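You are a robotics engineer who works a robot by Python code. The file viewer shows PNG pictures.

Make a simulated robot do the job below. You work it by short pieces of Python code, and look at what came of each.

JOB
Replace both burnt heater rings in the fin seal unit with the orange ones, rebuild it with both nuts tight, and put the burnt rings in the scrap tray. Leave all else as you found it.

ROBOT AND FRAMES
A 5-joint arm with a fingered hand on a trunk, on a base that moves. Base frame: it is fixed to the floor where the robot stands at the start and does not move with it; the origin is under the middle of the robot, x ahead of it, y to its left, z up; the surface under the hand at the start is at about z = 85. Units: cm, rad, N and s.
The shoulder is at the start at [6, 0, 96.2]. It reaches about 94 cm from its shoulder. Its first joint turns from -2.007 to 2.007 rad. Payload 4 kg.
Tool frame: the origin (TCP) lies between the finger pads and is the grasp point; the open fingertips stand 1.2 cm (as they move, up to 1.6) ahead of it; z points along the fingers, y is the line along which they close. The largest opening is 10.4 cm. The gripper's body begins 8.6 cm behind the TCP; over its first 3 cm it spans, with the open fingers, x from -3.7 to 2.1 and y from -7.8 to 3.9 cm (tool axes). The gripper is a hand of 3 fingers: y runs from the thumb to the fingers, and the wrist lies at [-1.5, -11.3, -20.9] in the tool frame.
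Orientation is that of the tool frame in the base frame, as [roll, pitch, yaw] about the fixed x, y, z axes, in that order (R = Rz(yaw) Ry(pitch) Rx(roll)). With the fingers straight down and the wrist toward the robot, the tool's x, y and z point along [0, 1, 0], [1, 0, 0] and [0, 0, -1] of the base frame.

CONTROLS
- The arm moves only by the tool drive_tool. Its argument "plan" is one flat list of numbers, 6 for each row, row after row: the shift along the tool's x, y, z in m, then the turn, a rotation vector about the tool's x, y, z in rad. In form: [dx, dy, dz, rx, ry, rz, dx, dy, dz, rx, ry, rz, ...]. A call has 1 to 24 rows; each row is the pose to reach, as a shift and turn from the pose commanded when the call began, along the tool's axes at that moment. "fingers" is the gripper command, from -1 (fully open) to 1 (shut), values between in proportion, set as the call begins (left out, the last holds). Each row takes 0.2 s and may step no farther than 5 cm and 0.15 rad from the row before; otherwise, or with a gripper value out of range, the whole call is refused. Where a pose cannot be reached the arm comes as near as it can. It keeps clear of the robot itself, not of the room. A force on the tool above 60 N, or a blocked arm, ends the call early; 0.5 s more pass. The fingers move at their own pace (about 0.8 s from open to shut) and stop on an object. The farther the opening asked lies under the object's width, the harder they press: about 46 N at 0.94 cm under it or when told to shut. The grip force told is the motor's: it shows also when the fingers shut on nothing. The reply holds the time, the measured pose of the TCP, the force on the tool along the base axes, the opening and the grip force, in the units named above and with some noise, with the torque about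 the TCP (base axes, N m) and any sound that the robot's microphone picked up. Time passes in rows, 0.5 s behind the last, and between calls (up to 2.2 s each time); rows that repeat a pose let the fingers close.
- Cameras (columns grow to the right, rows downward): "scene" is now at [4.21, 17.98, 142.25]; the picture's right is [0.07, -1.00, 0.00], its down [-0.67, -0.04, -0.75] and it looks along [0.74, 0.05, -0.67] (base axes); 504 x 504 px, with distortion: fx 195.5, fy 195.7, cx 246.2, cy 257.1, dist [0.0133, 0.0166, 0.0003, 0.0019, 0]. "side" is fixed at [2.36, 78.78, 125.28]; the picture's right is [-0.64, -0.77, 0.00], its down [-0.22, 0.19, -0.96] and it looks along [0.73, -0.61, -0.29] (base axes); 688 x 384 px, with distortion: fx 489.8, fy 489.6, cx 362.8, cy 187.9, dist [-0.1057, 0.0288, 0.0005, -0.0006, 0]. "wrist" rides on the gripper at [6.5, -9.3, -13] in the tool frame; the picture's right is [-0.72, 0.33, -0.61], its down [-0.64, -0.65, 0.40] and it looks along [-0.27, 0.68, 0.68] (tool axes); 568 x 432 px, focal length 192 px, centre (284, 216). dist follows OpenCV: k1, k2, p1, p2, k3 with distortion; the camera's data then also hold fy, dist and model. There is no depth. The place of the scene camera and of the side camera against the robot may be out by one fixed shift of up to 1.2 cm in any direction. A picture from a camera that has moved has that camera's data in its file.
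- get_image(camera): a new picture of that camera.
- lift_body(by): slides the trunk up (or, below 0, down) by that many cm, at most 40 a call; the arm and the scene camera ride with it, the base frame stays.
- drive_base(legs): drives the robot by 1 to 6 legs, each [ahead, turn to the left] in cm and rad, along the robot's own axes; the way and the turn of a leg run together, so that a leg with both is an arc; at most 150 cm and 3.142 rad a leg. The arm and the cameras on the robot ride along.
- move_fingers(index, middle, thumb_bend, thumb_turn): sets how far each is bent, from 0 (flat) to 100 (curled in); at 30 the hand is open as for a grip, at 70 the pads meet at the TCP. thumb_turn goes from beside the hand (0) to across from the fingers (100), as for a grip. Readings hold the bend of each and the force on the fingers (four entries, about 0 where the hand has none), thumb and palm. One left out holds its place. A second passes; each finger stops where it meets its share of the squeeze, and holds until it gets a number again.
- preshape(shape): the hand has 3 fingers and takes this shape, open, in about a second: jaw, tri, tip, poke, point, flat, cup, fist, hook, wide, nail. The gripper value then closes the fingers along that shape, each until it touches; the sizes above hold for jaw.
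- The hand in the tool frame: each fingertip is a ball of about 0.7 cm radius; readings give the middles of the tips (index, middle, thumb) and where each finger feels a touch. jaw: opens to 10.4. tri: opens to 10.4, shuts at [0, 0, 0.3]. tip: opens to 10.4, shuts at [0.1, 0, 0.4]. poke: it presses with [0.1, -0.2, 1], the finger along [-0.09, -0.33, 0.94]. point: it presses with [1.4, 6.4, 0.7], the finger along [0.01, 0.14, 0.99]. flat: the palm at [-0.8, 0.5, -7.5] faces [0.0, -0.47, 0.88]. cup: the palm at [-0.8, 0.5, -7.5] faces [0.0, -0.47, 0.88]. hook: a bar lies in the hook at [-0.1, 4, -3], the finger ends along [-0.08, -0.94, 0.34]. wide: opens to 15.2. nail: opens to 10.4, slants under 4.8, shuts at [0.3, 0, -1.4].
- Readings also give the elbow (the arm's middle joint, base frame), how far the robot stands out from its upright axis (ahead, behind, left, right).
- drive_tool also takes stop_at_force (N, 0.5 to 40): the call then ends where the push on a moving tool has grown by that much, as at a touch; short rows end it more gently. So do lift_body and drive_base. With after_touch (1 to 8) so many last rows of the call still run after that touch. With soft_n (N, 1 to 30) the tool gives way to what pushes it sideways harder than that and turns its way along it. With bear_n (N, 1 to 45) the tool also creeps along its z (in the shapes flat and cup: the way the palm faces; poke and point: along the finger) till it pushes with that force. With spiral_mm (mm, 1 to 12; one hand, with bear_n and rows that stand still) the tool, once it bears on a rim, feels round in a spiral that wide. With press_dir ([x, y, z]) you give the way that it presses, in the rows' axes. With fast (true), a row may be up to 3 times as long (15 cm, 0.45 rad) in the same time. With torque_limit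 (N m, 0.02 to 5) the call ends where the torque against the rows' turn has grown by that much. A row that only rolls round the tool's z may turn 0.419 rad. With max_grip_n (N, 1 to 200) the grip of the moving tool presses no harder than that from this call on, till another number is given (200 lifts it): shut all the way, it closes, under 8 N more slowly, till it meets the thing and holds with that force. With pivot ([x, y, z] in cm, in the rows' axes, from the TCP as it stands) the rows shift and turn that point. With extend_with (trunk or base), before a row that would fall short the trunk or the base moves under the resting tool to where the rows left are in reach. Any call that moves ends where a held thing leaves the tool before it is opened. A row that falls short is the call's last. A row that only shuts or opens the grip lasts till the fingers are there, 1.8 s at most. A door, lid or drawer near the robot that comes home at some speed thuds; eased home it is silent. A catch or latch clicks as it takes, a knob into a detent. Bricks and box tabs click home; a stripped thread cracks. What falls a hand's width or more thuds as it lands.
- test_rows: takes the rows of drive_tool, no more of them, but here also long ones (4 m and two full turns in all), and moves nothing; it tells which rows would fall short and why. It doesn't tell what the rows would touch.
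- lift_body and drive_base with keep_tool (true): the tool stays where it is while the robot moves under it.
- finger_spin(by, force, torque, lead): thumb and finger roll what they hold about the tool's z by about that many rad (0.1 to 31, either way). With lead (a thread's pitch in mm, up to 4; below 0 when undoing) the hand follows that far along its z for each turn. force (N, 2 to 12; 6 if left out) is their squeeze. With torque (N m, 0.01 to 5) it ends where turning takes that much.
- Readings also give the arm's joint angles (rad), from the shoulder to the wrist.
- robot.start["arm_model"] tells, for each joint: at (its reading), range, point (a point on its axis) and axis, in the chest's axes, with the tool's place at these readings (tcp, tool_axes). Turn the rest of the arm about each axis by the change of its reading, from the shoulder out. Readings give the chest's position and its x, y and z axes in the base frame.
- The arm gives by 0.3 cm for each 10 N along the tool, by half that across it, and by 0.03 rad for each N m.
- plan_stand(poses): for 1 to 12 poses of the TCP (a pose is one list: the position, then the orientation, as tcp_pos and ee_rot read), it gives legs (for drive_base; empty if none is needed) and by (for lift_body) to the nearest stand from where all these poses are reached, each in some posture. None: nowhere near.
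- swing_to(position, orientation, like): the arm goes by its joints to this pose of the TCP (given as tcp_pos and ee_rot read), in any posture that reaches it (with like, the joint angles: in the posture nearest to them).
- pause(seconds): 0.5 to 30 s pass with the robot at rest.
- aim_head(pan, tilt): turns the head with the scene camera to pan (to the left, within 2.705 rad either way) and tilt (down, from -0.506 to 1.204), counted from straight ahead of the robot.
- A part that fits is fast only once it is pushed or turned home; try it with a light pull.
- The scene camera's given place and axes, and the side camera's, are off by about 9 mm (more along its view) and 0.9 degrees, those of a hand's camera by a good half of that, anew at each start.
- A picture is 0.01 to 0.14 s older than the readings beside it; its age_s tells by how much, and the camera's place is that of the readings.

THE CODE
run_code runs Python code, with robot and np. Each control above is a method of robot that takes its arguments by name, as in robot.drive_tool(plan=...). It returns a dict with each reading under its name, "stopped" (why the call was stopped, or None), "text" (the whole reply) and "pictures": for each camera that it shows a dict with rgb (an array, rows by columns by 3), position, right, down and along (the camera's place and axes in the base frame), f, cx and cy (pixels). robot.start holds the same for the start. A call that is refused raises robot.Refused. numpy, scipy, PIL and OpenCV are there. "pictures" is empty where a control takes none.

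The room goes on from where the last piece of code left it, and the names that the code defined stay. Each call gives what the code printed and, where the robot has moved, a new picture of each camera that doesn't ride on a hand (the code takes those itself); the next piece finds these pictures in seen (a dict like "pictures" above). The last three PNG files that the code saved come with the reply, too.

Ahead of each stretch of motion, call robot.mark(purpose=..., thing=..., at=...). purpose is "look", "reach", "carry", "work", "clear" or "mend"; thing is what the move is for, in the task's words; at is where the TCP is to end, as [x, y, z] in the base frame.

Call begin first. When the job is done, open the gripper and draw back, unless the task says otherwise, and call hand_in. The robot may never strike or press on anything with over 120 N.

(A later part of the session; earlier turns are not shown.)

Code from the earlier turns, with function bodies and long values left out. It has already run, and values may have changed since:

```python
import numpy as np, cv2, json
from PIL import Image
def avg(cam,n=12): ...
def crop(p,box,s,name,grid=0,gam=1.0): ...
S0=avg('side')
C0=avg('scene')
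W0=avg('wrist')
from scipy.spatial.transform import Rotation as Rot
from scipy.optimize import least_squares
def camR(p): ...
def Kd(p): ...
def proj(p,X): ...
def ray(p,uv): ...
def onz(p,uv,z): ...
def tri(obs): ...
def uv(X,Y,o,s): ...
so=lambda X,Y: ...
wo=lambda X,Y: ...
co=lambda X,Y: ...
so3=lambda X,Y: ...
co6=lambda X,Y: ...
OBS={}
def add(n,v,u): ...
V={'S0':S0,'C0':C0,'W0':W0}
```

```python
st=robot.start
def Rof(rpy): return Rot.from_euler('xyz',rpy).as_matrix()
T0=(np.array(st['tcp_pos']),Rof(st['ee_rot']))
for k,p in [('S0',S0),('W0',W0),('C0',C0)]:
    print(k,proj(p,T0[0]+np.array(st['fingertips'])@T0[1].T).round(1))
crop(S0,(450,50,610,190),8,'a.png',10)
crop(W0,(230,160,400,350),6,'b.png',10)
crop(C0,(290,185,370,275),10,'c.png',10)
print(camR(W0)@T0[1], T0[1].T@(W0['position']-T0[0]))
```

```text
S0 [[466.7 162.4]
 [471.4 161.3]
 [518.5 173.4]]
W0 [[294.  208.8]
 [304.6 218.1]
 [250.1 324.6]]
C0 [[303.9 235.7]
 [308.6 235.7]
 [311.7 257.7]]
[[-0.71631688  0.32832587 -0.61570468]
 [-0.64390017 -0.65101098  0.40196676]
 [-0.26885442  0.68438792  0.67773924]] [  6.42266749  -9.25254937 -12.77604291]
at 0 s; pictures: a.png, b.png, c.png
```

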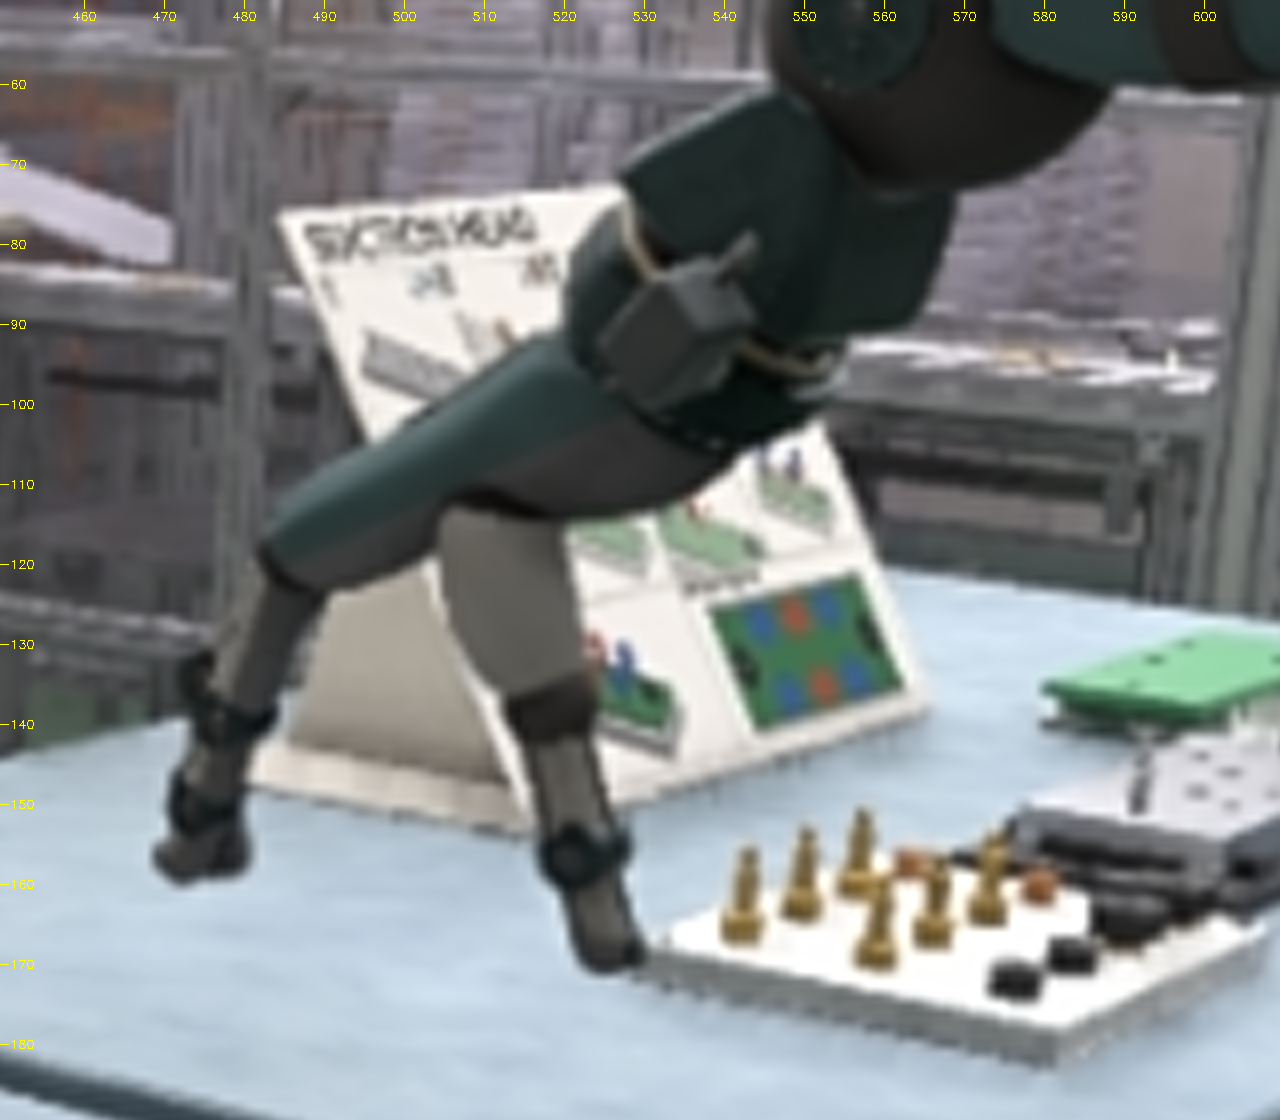

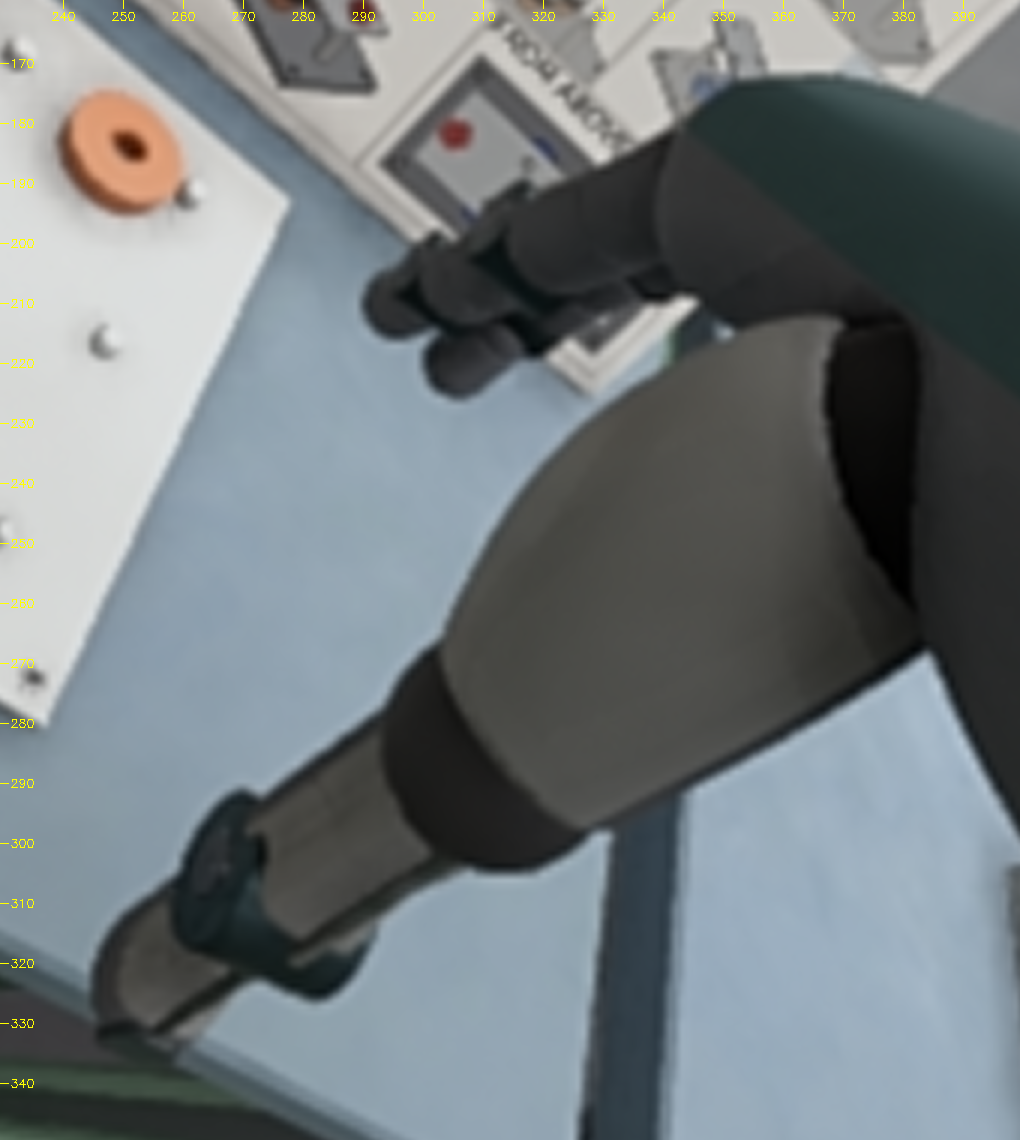

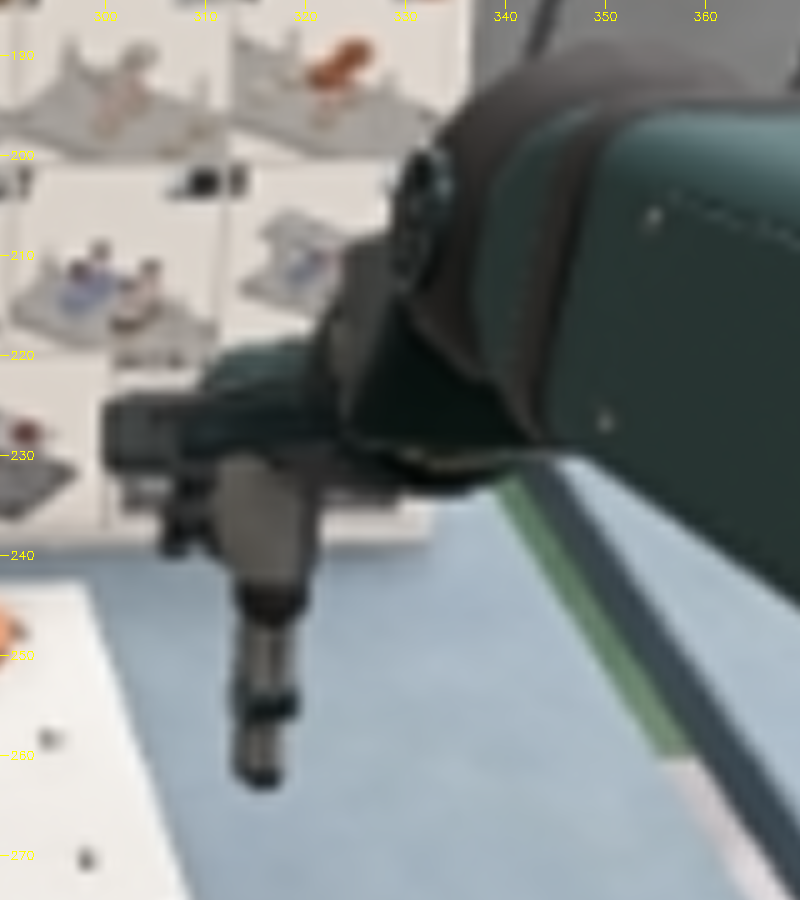

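```python
KNOWN={}
tips=T0[0]+np.array(st['fingertips'])@T0[1].T
for n,X in zip(['idx0','mid0','thb0'],tips): KNOWN[n]=(X,0.15)
add('idx0','W0',uv(396,305,(230,160),6)); add('mid0','W0',uv(459,364,(230,160),6)); add('thb0','W0',uv(140,985,(230,160),6))
add('idx0','S0',uv(183,852,(450,50),8)); add('mid0','S0',uv(220,848,(450,50),8)); add('thb0','S0',uv(607,938,(450,50),8))
add('idx0','C0',uv(177,540,(290,185),10)); add('thb0','C0',uv(258,765,(290,185),10))
def corr(p,d):
    q=dict(p); Rc=camR(p); Rn=Rot.from_rotvec(d[3:6]).as_matrix()@Rc
    q['position']=p['position']+Rc.T@d[:3]; q['right'],q['down'],q['along']=Rn; return q
LEV={'nut':['nutL','nutR'],'plate':['pBL','pFL','pFR','pBR'],'base':['bBL','bFL','bFR','bBR'],'scr':['sBL','sFL','sFR','sBR'],'sh':['shLB','shLF','shRB','shRF'],'ring':['ring1','ring2'],
 'board':['rFL','rFR','rBL','rBR','lBR','lFR','lFL','lBL'],'peg':[f'{s}{i}{j}' for s in 'rl' for i in range(3) for j in range(3)],'tray':['tBL','tBR','tFR','tFL'],'rack':['kFR','kBR','kFL']}
VS={}   # per-view pose slack (cm, rad)
SIG={}
def bundle(verbose=True):
    names=[n for n,o in OBS.items() if len(o)>1 or any(n in g for g in LEV.values()) or n in KNOWN]
    X0=[]
    for n in names:
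        o=OBS[n]
        if n in PT: X0.append(PT[n])
        elif len(o)>1: X0.append(tri([(V[k],u) for k,u in o.items()])[0])
        else: k=list(o)[0]; X0.append(onz(V[k],o[k],88))
    lv=[k for k in LEV if any(n in names for n in LEV[k])]; vs=list(VS)
    x0=np.r_[np.zeros(18),[np.mean([X0[names.index(n)][2] for n in LEV[k] if n in names]) for k in lv],np.zeros(6*len(vs)),np.ravel(X0)]
    byv={k:[(i,OBS[n][k],SIG.get((n,k),0.4)) for i,n in enumerate(names) if k in OBS[n]] for k in V}
    byv={k:(np.array([a[0] for a in b]),np.array([a[1] for a in b]),np.array([a[2] for a in b])) for k,b in byv.items() if b}
    def un(x):
        D={'S':x[:6],'C':x[6:12],'W':x[12:18]}; z=x[18:18+len(lv)]; o=18+len(lv)
        E={k:x[o+6*i:o+6*i+6] for i,k in enumerate(vs)}
        return D,z,E,x[o+6*len(vs):].reshape(-1,3)
    def f(x,ret=False):
        D,z,E,X=un(x); r=[];rr={}
        for k,(I,U,s) in byv.items():
            e=proj(corr(V[k],D[k[0]]+E.get(k,0)),X[I])-U; r.append((e/s[:,None]).ravel()); rr[k]=(I,e)
        if ret: return rr
        r+=[D['S']/np.r_[[0.9]*3,[0.012]*3],D['C']/np.r_[[0.9]*3,[0.012]*3],D['W']/np.r_[[0.35]*3,[0.006]*3]]
        for k in vs: r.append(E[k]/np.r_[[VS[k][0]]*3,[VS[k][1]]*3])
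        for k,zz in zip(lv,z): r.append(np.array([X[names.index(n),2]-zz for n in LEV[k] if n in names])/0.03)
        for n,(P,s) in KNOWN.items(): r.append((X[names.index(n)]-P)/s)
        return np.concatenate(r)
    s=least_squares(f,x0,loss='soft_l1',f_scale=2,x_scale='jac')
    D,z,E,X=un(s.x); PT.update({n:X[i] for i,n in enumerate(names)}); CAL.update(D); CAL['E']=E
    if verbose:
        for k in 'SCW': print(k,D[k][:3].round(2),np.degrees(D[k][3:]).round(2))
        print({k:round(a,2) for k,a in zip(lv,z)})
        for k,(I,e) in f(s.x,True).items():
            print(k,'rms',np.sqrt((e**2).mean()).round(2),[(names[i],a.round(1)) for i,a in zip(I,e) if np.abs(a).max()>1.0])
PT={};CAL={}
bundle()
for n,X in PT.items(): print(n,X.round(2))
```

```text
S [-0.2   0.64  1.25] [ 0.29  0.42 -0.02]
C [-0.28 -1.09 -0.26] [-0.14  0.76 -0.53]
W [-0.13 -0.2  -0.4 ] [0.18 0.19 0.23]
{'nut': np.float64(94.9), 'plate': np.float64(92.93), 'base': np.float64(86.52), 'scr': np.float64(86.89), 'sh': np.float64(93.4), 'ring': np.float64(86.94), 'board': np.float64(85.62), 'peg': np.float64(86.31), 'tray': np.float64(88.35), 'rack': np.float64(85.54)}
S0 rms 0.13 []
C0 rms 0.21 []
W0 rms 0.11 []
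nutL [65.81 52.28 94.9 ]
nutR [67.37 28.93 94.9 ]
pBL [69.88 54.23 92.93]
pFL [61.41 53.67 92.93]
pFR [63.4  27.01 92.92]
bBL [71.9  56.59 86.52]
bFL [58.47 55.3  86.51]
bFR [60.83 24.84 86.52]
sBL [71.06 54.89 86.89]
sFL [60.21 54.11 86.89]
sFR [62.13 26.44 86.88]
shLB [68.85 45.29 93.4 ]
shLF [63.66 44.88 93.4 ]
shRB [69.56 36.31 93.4 ]
shRF [64.22 36.03 93.4 ]
ring1 [74.72 14.05 86.94]
ring2 [75.54  5.87 86.94]
rFL [56.89 20.26 85.63]
rFR [58.59 -1.98 85.62]
rBR [80.57 -0.36 85.62]
r00 [60.77 16.86 86.3 ]
r01 [61.29  9.47 86.3 ]
r02 [61.84  2.02 86.31]
r10 [68.16 17.42 86.3 ]
r11 [68.68 10.01 86.31]
r12 [69.18  2.67 86.31]
lBR [76.33 61.04 85.62]
lFR [54.14 59.49 85.62]
l22 [72.23 64.45 86.3 ]
l21 [71.73 71.9  86.31]
l20 [71.31 79.28 86.31]
l12 [64.86 63.88 86.3 ]
l11 [64.33 71.32 86.31]
l10 [63.84 78.74 86.31]
l02 [57.38 63.35 86.31]
kFR [80.48 69.57 85.53]
kBR [90.59 70.24 85.54]
tBL [97.38 50.75 88.35]
tBR [95.16 34.6  88.35]
tFR [84.22 35.69 88.34]
pBR [71.71 27.64 92.93]
bBR [74.4  25.88 86.52]
sBR [72.93 27.15 86.89]
rBL [79.19 21.97 85.62]
r20 [75.57 17.99 86.31]
r21 [76.1  10.59 86.31]
r22 [76.62  3.16 86.31]
tFL [85.97 52.06 88.35]
lFL [52.69 81.71 85.62]
lBL [74.97 83.65 85.62]
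l01 [56.78 70.63 86.31]
l00 [56.3  78.08 86.31]
kFL [79.22 89.4  85.54]
idx0 [ 62.19   1.37 101.68]
mid0 [ 62.33  -0.37 101.55]
thb0 [ 50.41   0.83 101.8 ]
at 0 s; pictures: none, as the robot has not moved
```

```python
def cc(p,k): return corr(p,CAL[k])
crop(C0,(0,270,504,504),2.7,'a.png',20,0.7)
crop(S0,(240,200,688,384),3,'b.png',20)
crop(W0,(0,180,420,432),3,'c.png',20,0.7)
```

```text
at 0 s; pictures: a.png, b.png, c.png
```

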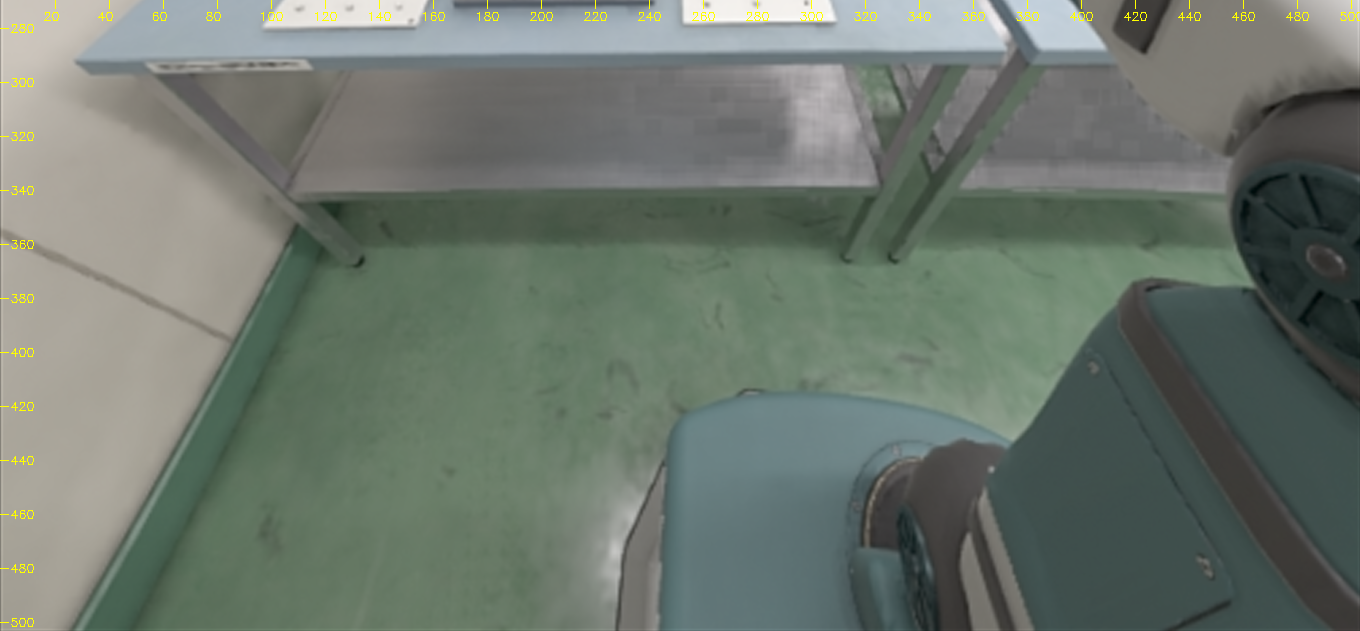

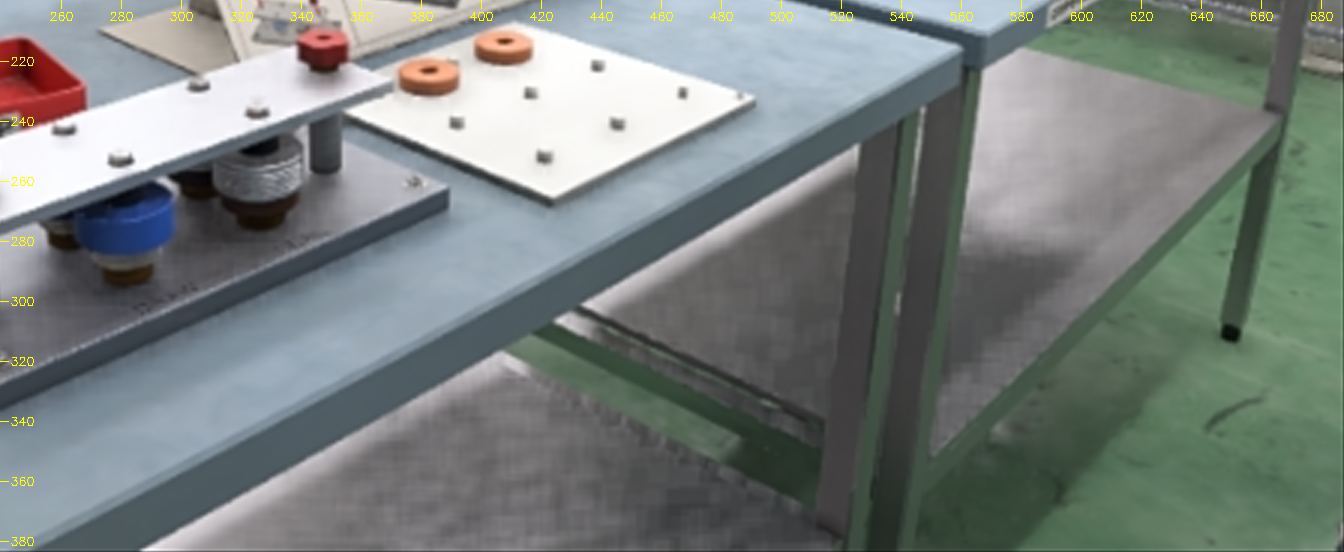

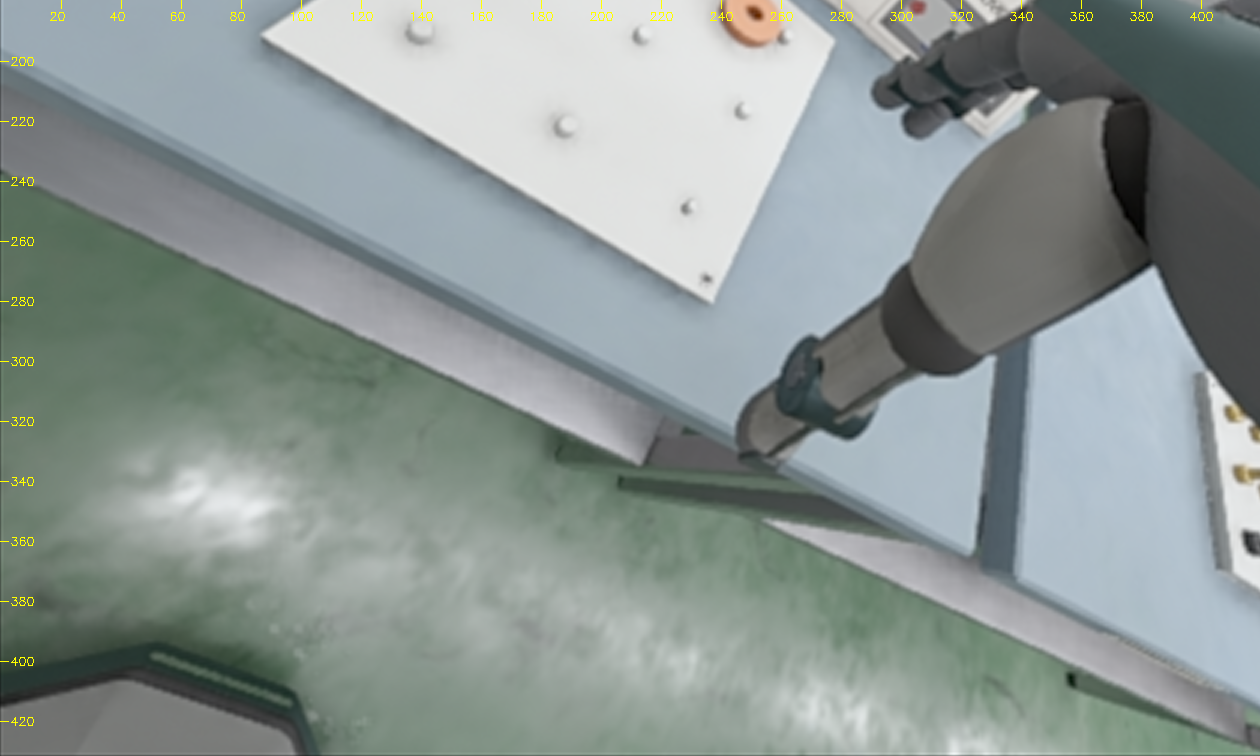

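```python
Cc=cc(C0,'C');Sc=cc(S0,'S');Wc=cc(W0,'W')
f=lambda X,Y:uv(X,Y,(0,270),2.7)
print('edge',onz(Cc,f(77,62),85.1),onz(Cc,f(1005,50),85.1),onz(Sc,uv(963,45,(240,200),3),85.1))
print('feet',onz(Cc,f(358,265),0),onz(Cc,f(848,262),0),onz(Cc,f(895,262),0),'wall',onz(Cc,f(135,630),0),onz(Cc,f(340,210),0))
print('shelf corner',tri([(Cc,f(878,187)),(Wc,uv(645,464,(0,180),3))]))
for z in (10,15,20,25,30): print(z,'base wrist',[onz(Wc,uv(X,Y,(0,180),3),z).round(1) for X,Y in [(0,675),(155,645),(300,693),(320,755)]],'scene',[onz(Cc,f(X,Y),z).round(1) for X,Y in [(617,630),(622,550),(662,460),(745,390),(800,392)]])
AM=st['arm_model']; JI=[0,1,3,5,6]
q0=np.array(AM['at']); AX=np.array(AM['axis']); AP=np.array(AM['point']); RG=np.array(AM['range'])
def fk(q):  # chest frame; q 5 joints
    R=np.array(AM['tool_axes']).T; p=np.array(AM['tcp'],float)
    for j,a in reversed(list(zip(JI,q))):
        M=Rot.from_rotvec(AX[j]/np.linalg.norm(AX[j])*(a-q0[j])).as_matrix()
        p=AP[j]+M@(p-AP[j]); R=M@R
    return p,R
p,R=fk([0,0,1.867,0.6,0]); print(p,R.round(3))
# reach with vertical hand
for dz in (-20,-15,-10,-6,0):
    best=None
    for r in np.arange(25,90,0.5):
        s=least_squares(lambda q:np.r_[(fk([0,*q,0])[0]-[6+r,0,dz])[[0,2]],30*fk([0,*q,0])[1][0,2]],[0.3,1.5,0.6],bounds=(RG[[1,3,5],0],RG[[1,3,5],1]))
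        if s.cost<1e-4:
            if best is None: best=[(r,s.x.round(2))]*2
            best=[best[0],(r,s.x.round(2))]
    print(dz,best)
```

```text
edge [ 46.00991379 102.87731616  85.1       ] [ 54.9871692  -24.00789854  85.1       ] [ 55.25827709 -24.3858257   85.1       ]
feet [ 49.29815379 100.81132138   0.        ] [ 57.62352918 -20.95221915   0.        ] [ 58.51305788 -32.40127536   0.        ] wall [ -2.53947956 107.61673154   0.        ] [ 62.07572823 112.6624919    0.        ]
shelf corner (array([ 57.40669065, -19.17056482,  39.45447087]), [array([ 0.9, -0.1]), array([-1.2, -0.6])])
10 base wrist [array([23.2, 15.5, 10. ]), array([27.9,  7. , 10. ]), array([28.3, -7.6, 10. ]), array([ 24.8, -13.3,  10. ])] scene [array([ 0.1, 27.8, 10. ]), array([ 7.6, 28.1, 10. ]), array([18.3, 22.2, 10. ]), array([29.2,  6.5, 10. ]), array([29.7, -4.2, 10. ])]
15 base wrist [array([24.3, 15.1, 15. ]), array([28.8,  7.1, 15. ]), array([29.1, -6.9, 15. ]), array([ 25.9, -12.3,  15. ])] scene [array([ 0.3, 27.4, 15. ]), array([ 7.5, 27.7, 15. ]), array([17.8, 22. , 15. ]), array([28.3,  6.9, 15. ]), array([28.8, -3.4, 15. ])]
20 base wrist [array([25.5, 14.7, 20. ]), array([29.7,  7.1, 20. ]), array([30. , -6.2, 20. ]), array([ 26.9, -11.3,  20. ])] scene [array([ 0.5, 27.1, 20. ]), array([ 7.4, 27.3, 20. ]), array([17.3, 21.9, 20. ]), array([27.4,  7.4, 20. ]), array([27.9, -2.5, 20. ])]
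25 base wrist [array([26.6, 14.4, 25. ]), array([30.6,  7.1, 25. ]), array([30.9, -5.4, 25. ]), array([ 28. , -10.3,  25. ])] scene [array([ 0.7, 26.7, 25. ]), array([ 7.3, 27. , 25. ]), array([16.8, 21.7, 25. ]), array([26.4,  7.8, 25. ]), array([26.9, -1.7, 25. ])]
30 base wrist [array([27.7, 14. , 30. ]), array([31.5,  7.2, 30. ]), array([31.8, -4.7, 30. ]), array([29. , -9.3, 30. ])] scene [array([ 0.8, 26.4, 30. ]), array([ 7.2, 26.6, 30. ]), array([16.3, 21.6, 30. ]), array([25.5,  8.3, 30. ]), array([26. , -0.9, 30. ])]
[56.69271499  1.50466348  6.57747143] [[ 0.     1.     0.029]
 [ 1.    -0.     0.   ]
 [ 0.     0.029 -1.   ]]
-20 [(np.float64(38.5), array([ 0.2 ,  2.56, -0.27])), (np.float64(81.0), array([1.39, 0.34, 0.77]))]
-15 [(np.float64(38.0), array([ 0.02,  2.55, -0.08])), (np.float64(80.5), array([1.27, 0.42, 0.8 ]))]
-10 [(np.float64(36.0), array([-0.18,  2.56,  0.11])), (np.float64(80.0), array([1.21, 0.39, 0.89]))]
-6 [(np.float64(35.0), array([-0.31,  2.53,  0.27])), (np.float64(79.5), array([1.22, 0.26, 1.01]))]
0 [(np.float64(38.0), array([-0.31,  2.34,  0.46])), (np.float64(77.5), array([1.04, 0.43, 1.02]))]
at 0 s; pictures: none, as the robot has not moved
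```

```python
LOG=[]
def rec(r,show=True):
    global LAST
    LAST=r; LOG.append({k:v for k,v in r.items() if k!='pictures'})
    if show: print(r['text'])
    return r
UC=np.mean([PT[n] for n in ('nutL','nutR')],0); d=PT['nutL']-PT['nutR']; UY=np.arctan2(-d[0],d[1]); 
d=PT['bFL']-PT['bFR']; print(UC,np.degrees(UY),np.degrees(np.arctan2(-d[0],d[1])))
UY=np.radians(4.2); eu=np.array([np.cos(UY),np.sin(UY),0]); ev=np.array([-np.sin(UY),np.cos(UY),0])
A=UC-50.5*eu-1.4*ev; print(A)
h=np.arctan2(A[1],A[0]); 
robot.mark(purpose='reach',thing='fin seal unit',at=[72.5,40.5,102])
r=rec(robot.drive_base(legs=[[0,float(h)],[float(np.hypot(A[0],A[1])),0]]))
ps=[robot.get_image(camera='wrist') for i in range(3)]
for p in ps: print(p['taken'],p['pictures']['wrist']['position'],p['pictures']['wrist']['along'])
W1=avg('wrist');C1=avg('scene'); crop(W1,(0,0,568,432),2,'a.png',20)
```

```text
[66.5927253  40.60567579 94.89565352] 3.8304953603639547 4.4212612273107625
[16.33087768 35.51090657 94.89565352]
t: 5.4
tcp_pos: [39.12, 87.61, 101.89]
ee_rot: [-3.141, 0.008, 2.707]
force: [0.0, -0.6, 0.1]
wrist_torque: [0.0, 0.01, 0.02]
gripper_width: 10.36
grasp_force: 0.0
shape: jaw
bend: [30.0, 30.0, 30.0, 97.0]
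finger forces: [0.0, 0.0, 0.0, 0.0, 0.0, 0.0]
fingertips: [[0.57, 5.8, 0.31], [-1.09, 5.92, 0.35], [-0.08, -5.92, 0.24]]
joint angles: [0.014, 0.012, 0.0, 1.868, 0.0, 0.616, -0.012]
elbow: [20.2, 44.89, 130.39]
trunk travel left (down, up): [-47.5, 51.5]
robot x, y, heading: [16.45, 35.84, 1.144]
stands out: [64.0, 28.6, 32.6, 32.6]
chest position: [16.29, 36.12, 96.21]
chest axes: [[0.4145, 0.91, 0.0005], [-0.91, 0.4145, -0.0001], [-0.0003, -0.0004, 1.0]]
head pan, tilt: [0.066, 0.73]
 [ 29.15  81.83 114.82] [ 0.5352  0.5079 -0.675 ]
 [ 29.15  81.83 114.82] [ 0.5352  0.5079 -0.675 ]
 [ 29.15  81.83 114.82] [ 0.5352  0.5079 -0.675 ]
at 5 s; pictures: scene, side, a.png
```

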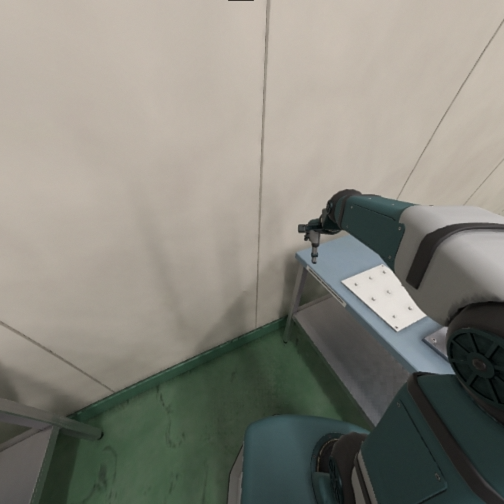

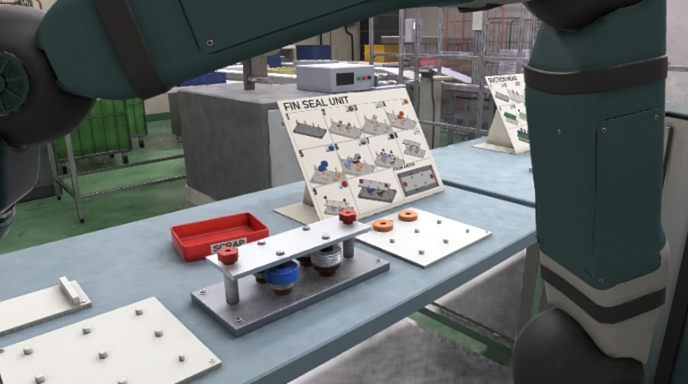

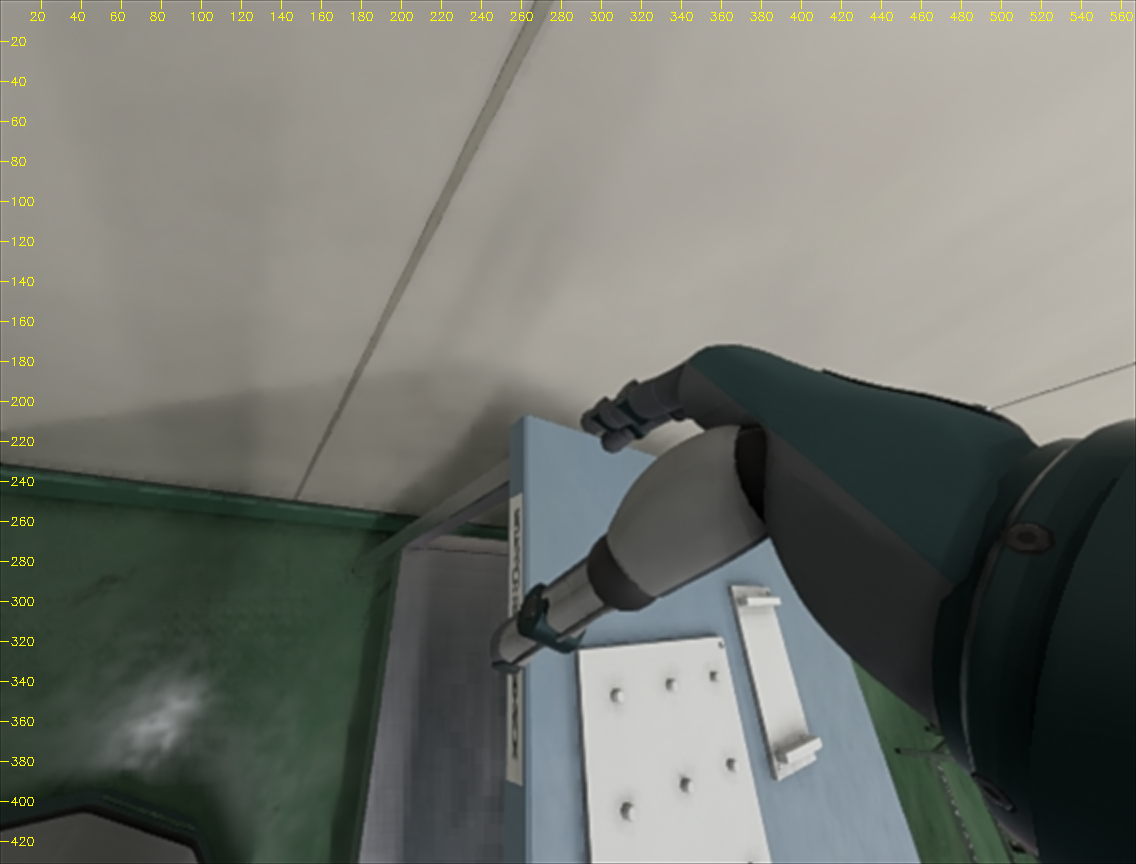

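```python
V['W1']=W1; r1=LAST
robot.mark(purpose='reach',thing='fin seal unit',at=[72.8,36.8,102])
r=rec(robot.drive_base(legs=[[0,-1.144]]))
W2=avg('wrist');C2=avg('scene');S2=avg('side'); r2=r
crop(W2,(0,0,568,432),2.4,'a.png',20)
crop(W1,(270,280,430,432),7,'b.png',10)
crop(C2,(130,190,400,350),5,'c.png',10)
```

```text
t: 8.7
tcp_pos: [72.83, 35.92, 101.93]
ee_rot: [-3.141, 0.007, 1.551]
force: [0.2, 0.0, -0.6]
wrist_torque: [0.02, 0.02, -0.02]
gripper_width: 10.36
grasp_force: 0.2
shape: jaw
bend: [30.0, 30.0, 30.0, 97.0]
finger forces: [0.0, 0.0, 0.1, 0.0, 0.0, 0.0]
fingertips: [[0.57, 5.8, 0.31], [-1.09, 5.92, 0.35], [-0.08, -5.92, 0.24]]
joint angles: [0.014, 0.014, 0.0, 1.868, 0.0, 0.616, -0.01]
elbow: [26.31, 36.0, 130.28]
trunk travel left (down, up): [-47.5, 51.5]
robot x, y, heading: [16.39, 35.75, -0.013]
stands out: [64.1, 28.6, 32.6, 32.6]
chest position: [16.3, 36.16, 96.21]
chest axes: [[0.9999, -0.0157, 0.0], [0.0157, 0.9999, -0.0002], [0.0, 0.0002, 1.0]]
head pan, tilt: [0.066, 0.73]
at 9 s; pictures: scene, side, a.png, b.png, c.png
```

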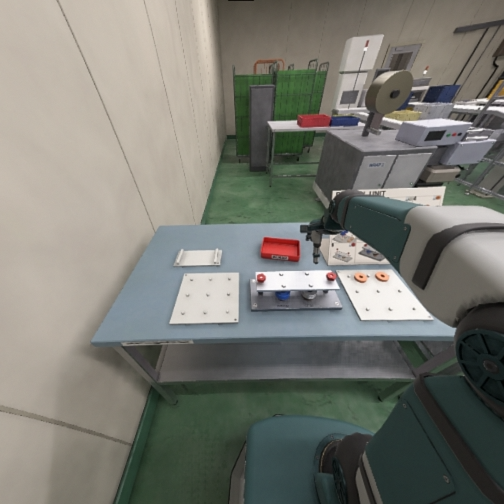

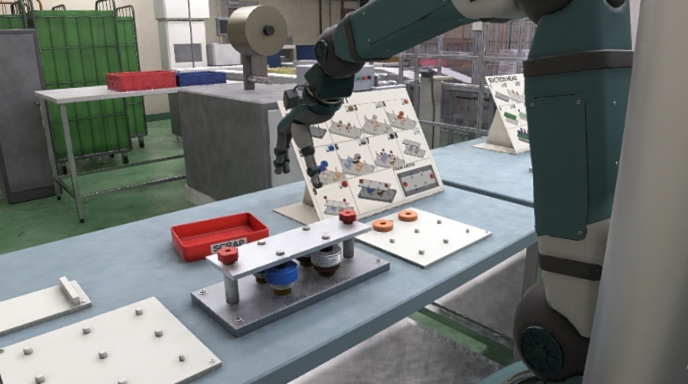

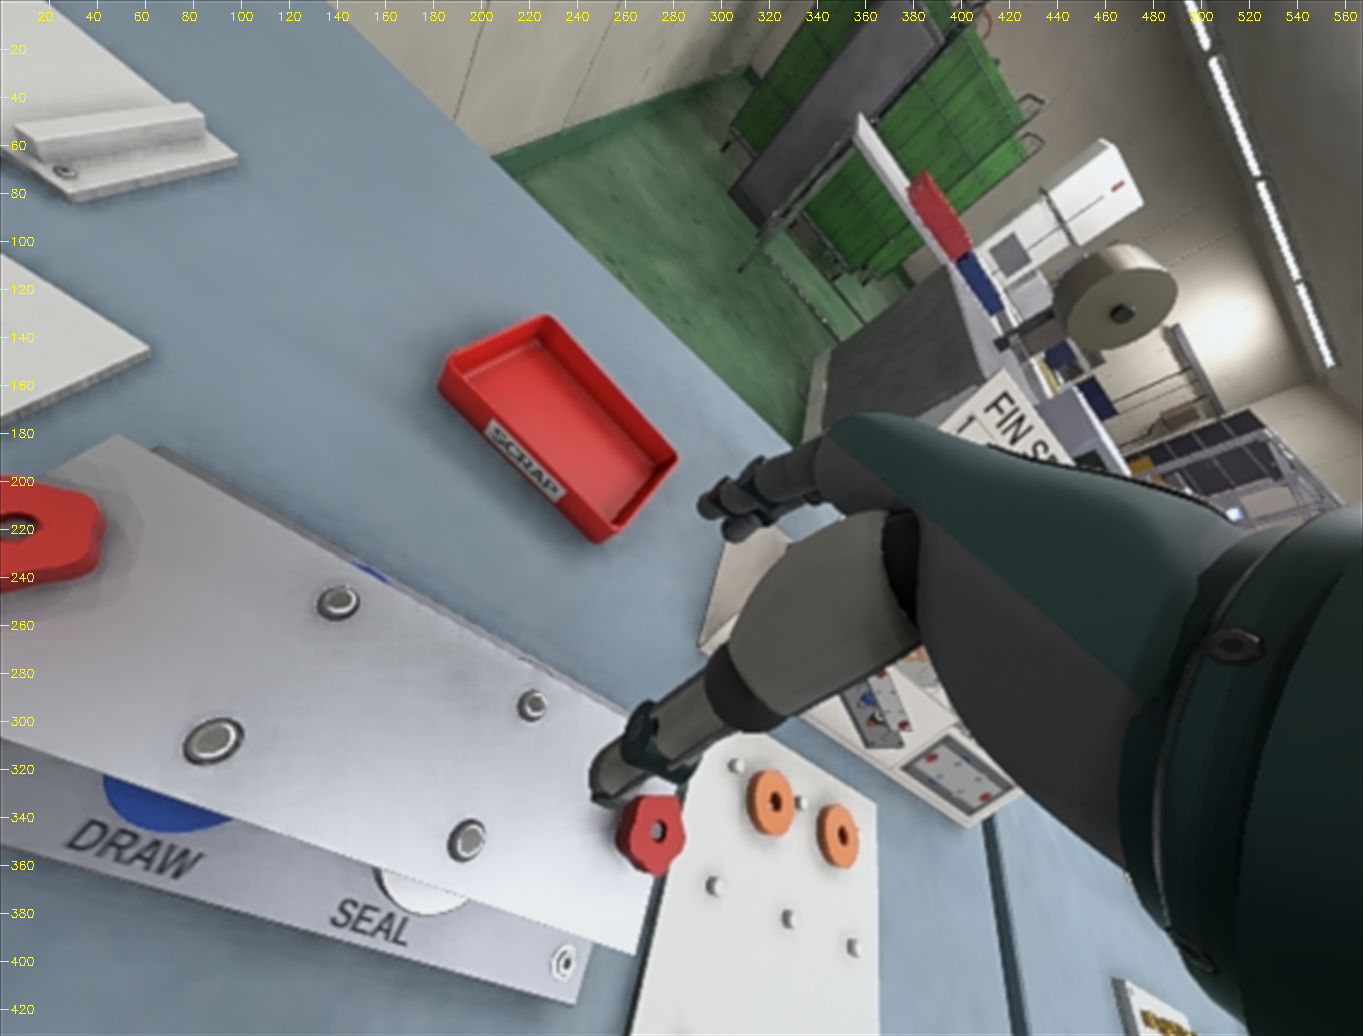

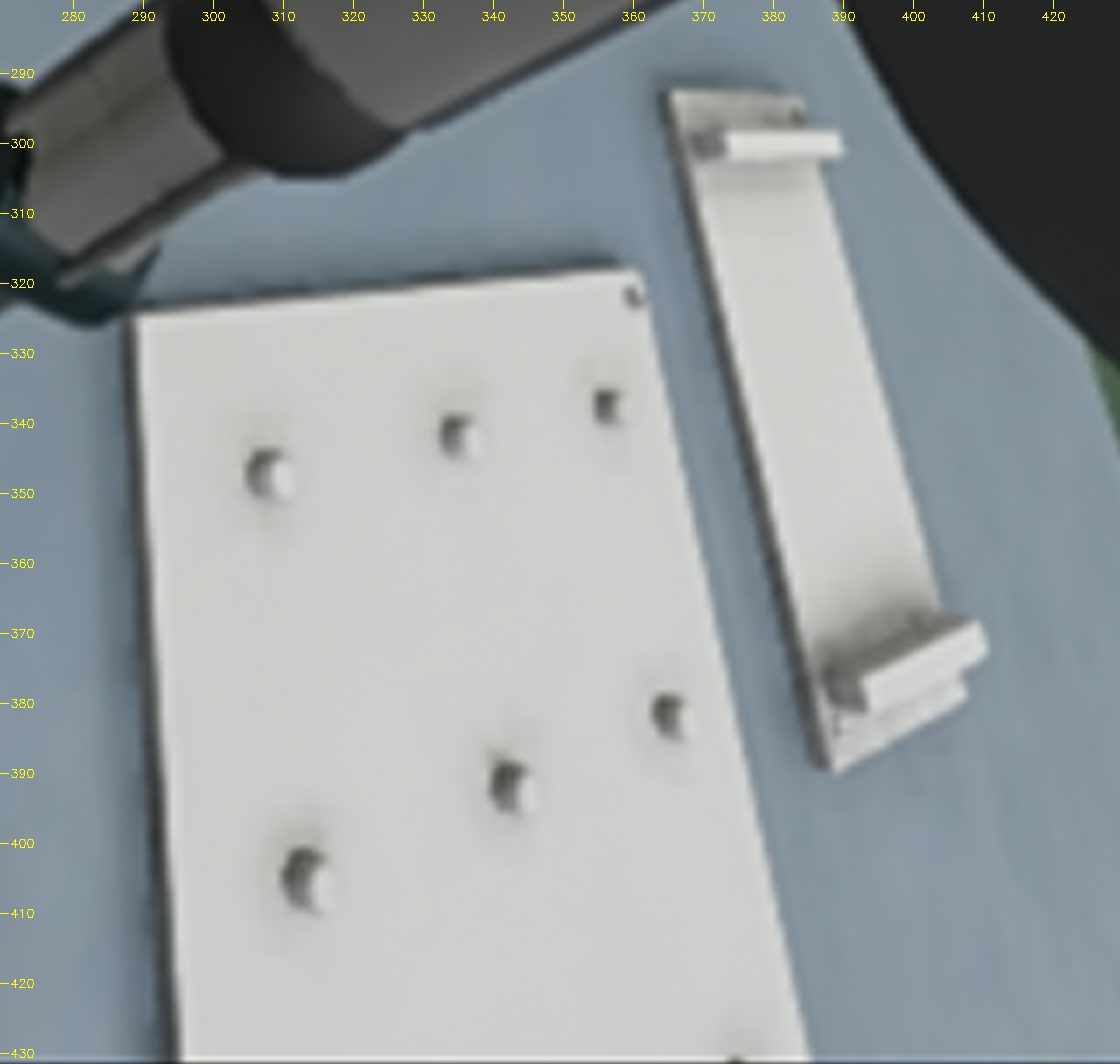

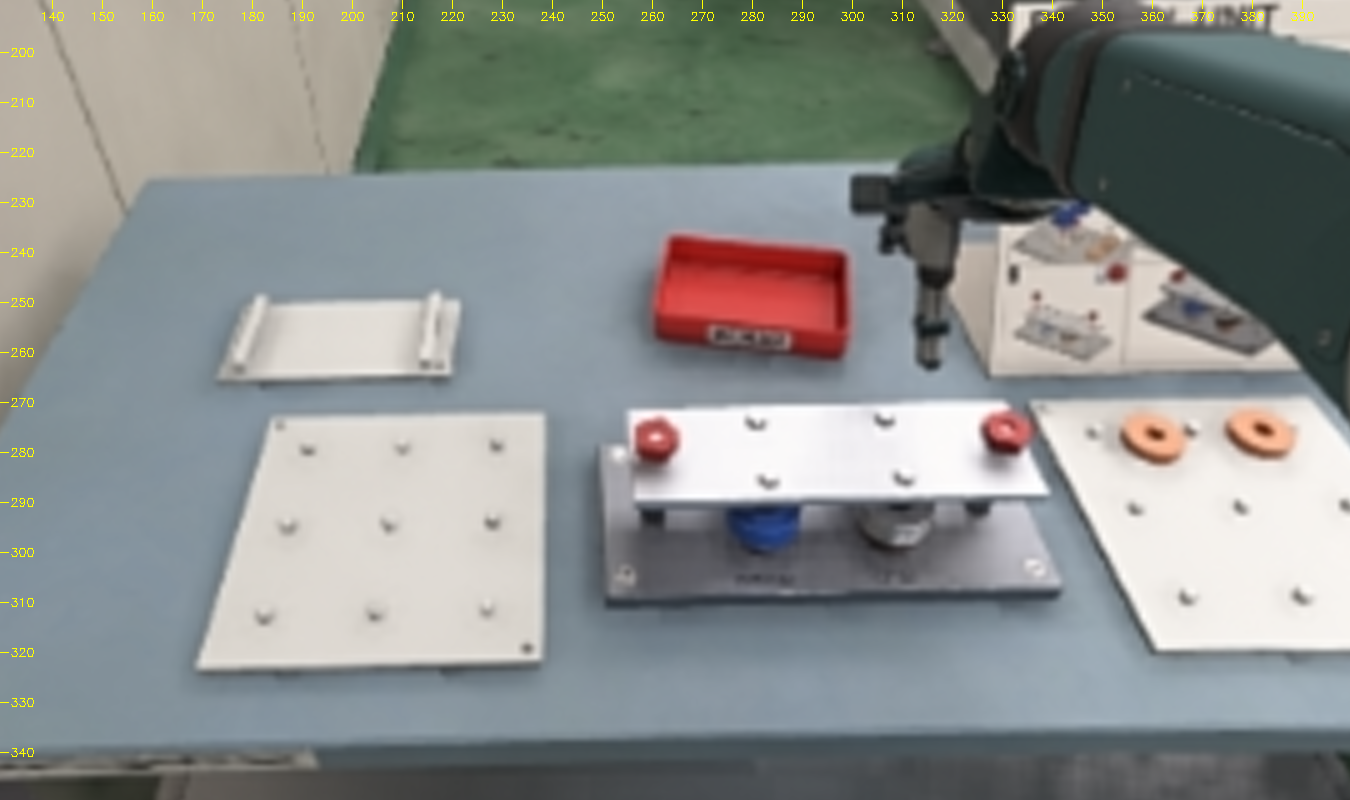

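```python
V['W2']=W2;V['C2']=C2
crop(W2,(0,170,250,350),5,'a.png',10)
crop(W2,(170,280,380,432),6,'b.png',10)
crop(W2,(0,30,110,180),6,'c.png',10)
for r_,W in ((st,W0),(r1,W1),(r2,W2)):
    R=Rof(r_['ee_rot']); print(R.T@(W['position']-np.array(r_['tcp_pos'])),Rot.from_matrix(camR(W)@R).as_rotvec())
```

```text
[  6.42266749  -9.25254937 -12.77604291] [ 0.68006432 -0.83520824 -2.34110018]
[  6.50593789  -9.44817138 -12.97686517] [ 0.67672609 -0.84096123 -2.34298152]
[  6.50595865  -9.39997778 -12.79028615] [ 0.67719839 -0.83780097 -2.34580961]
at 9 s; pictures: a.png, b.png, c.png
```

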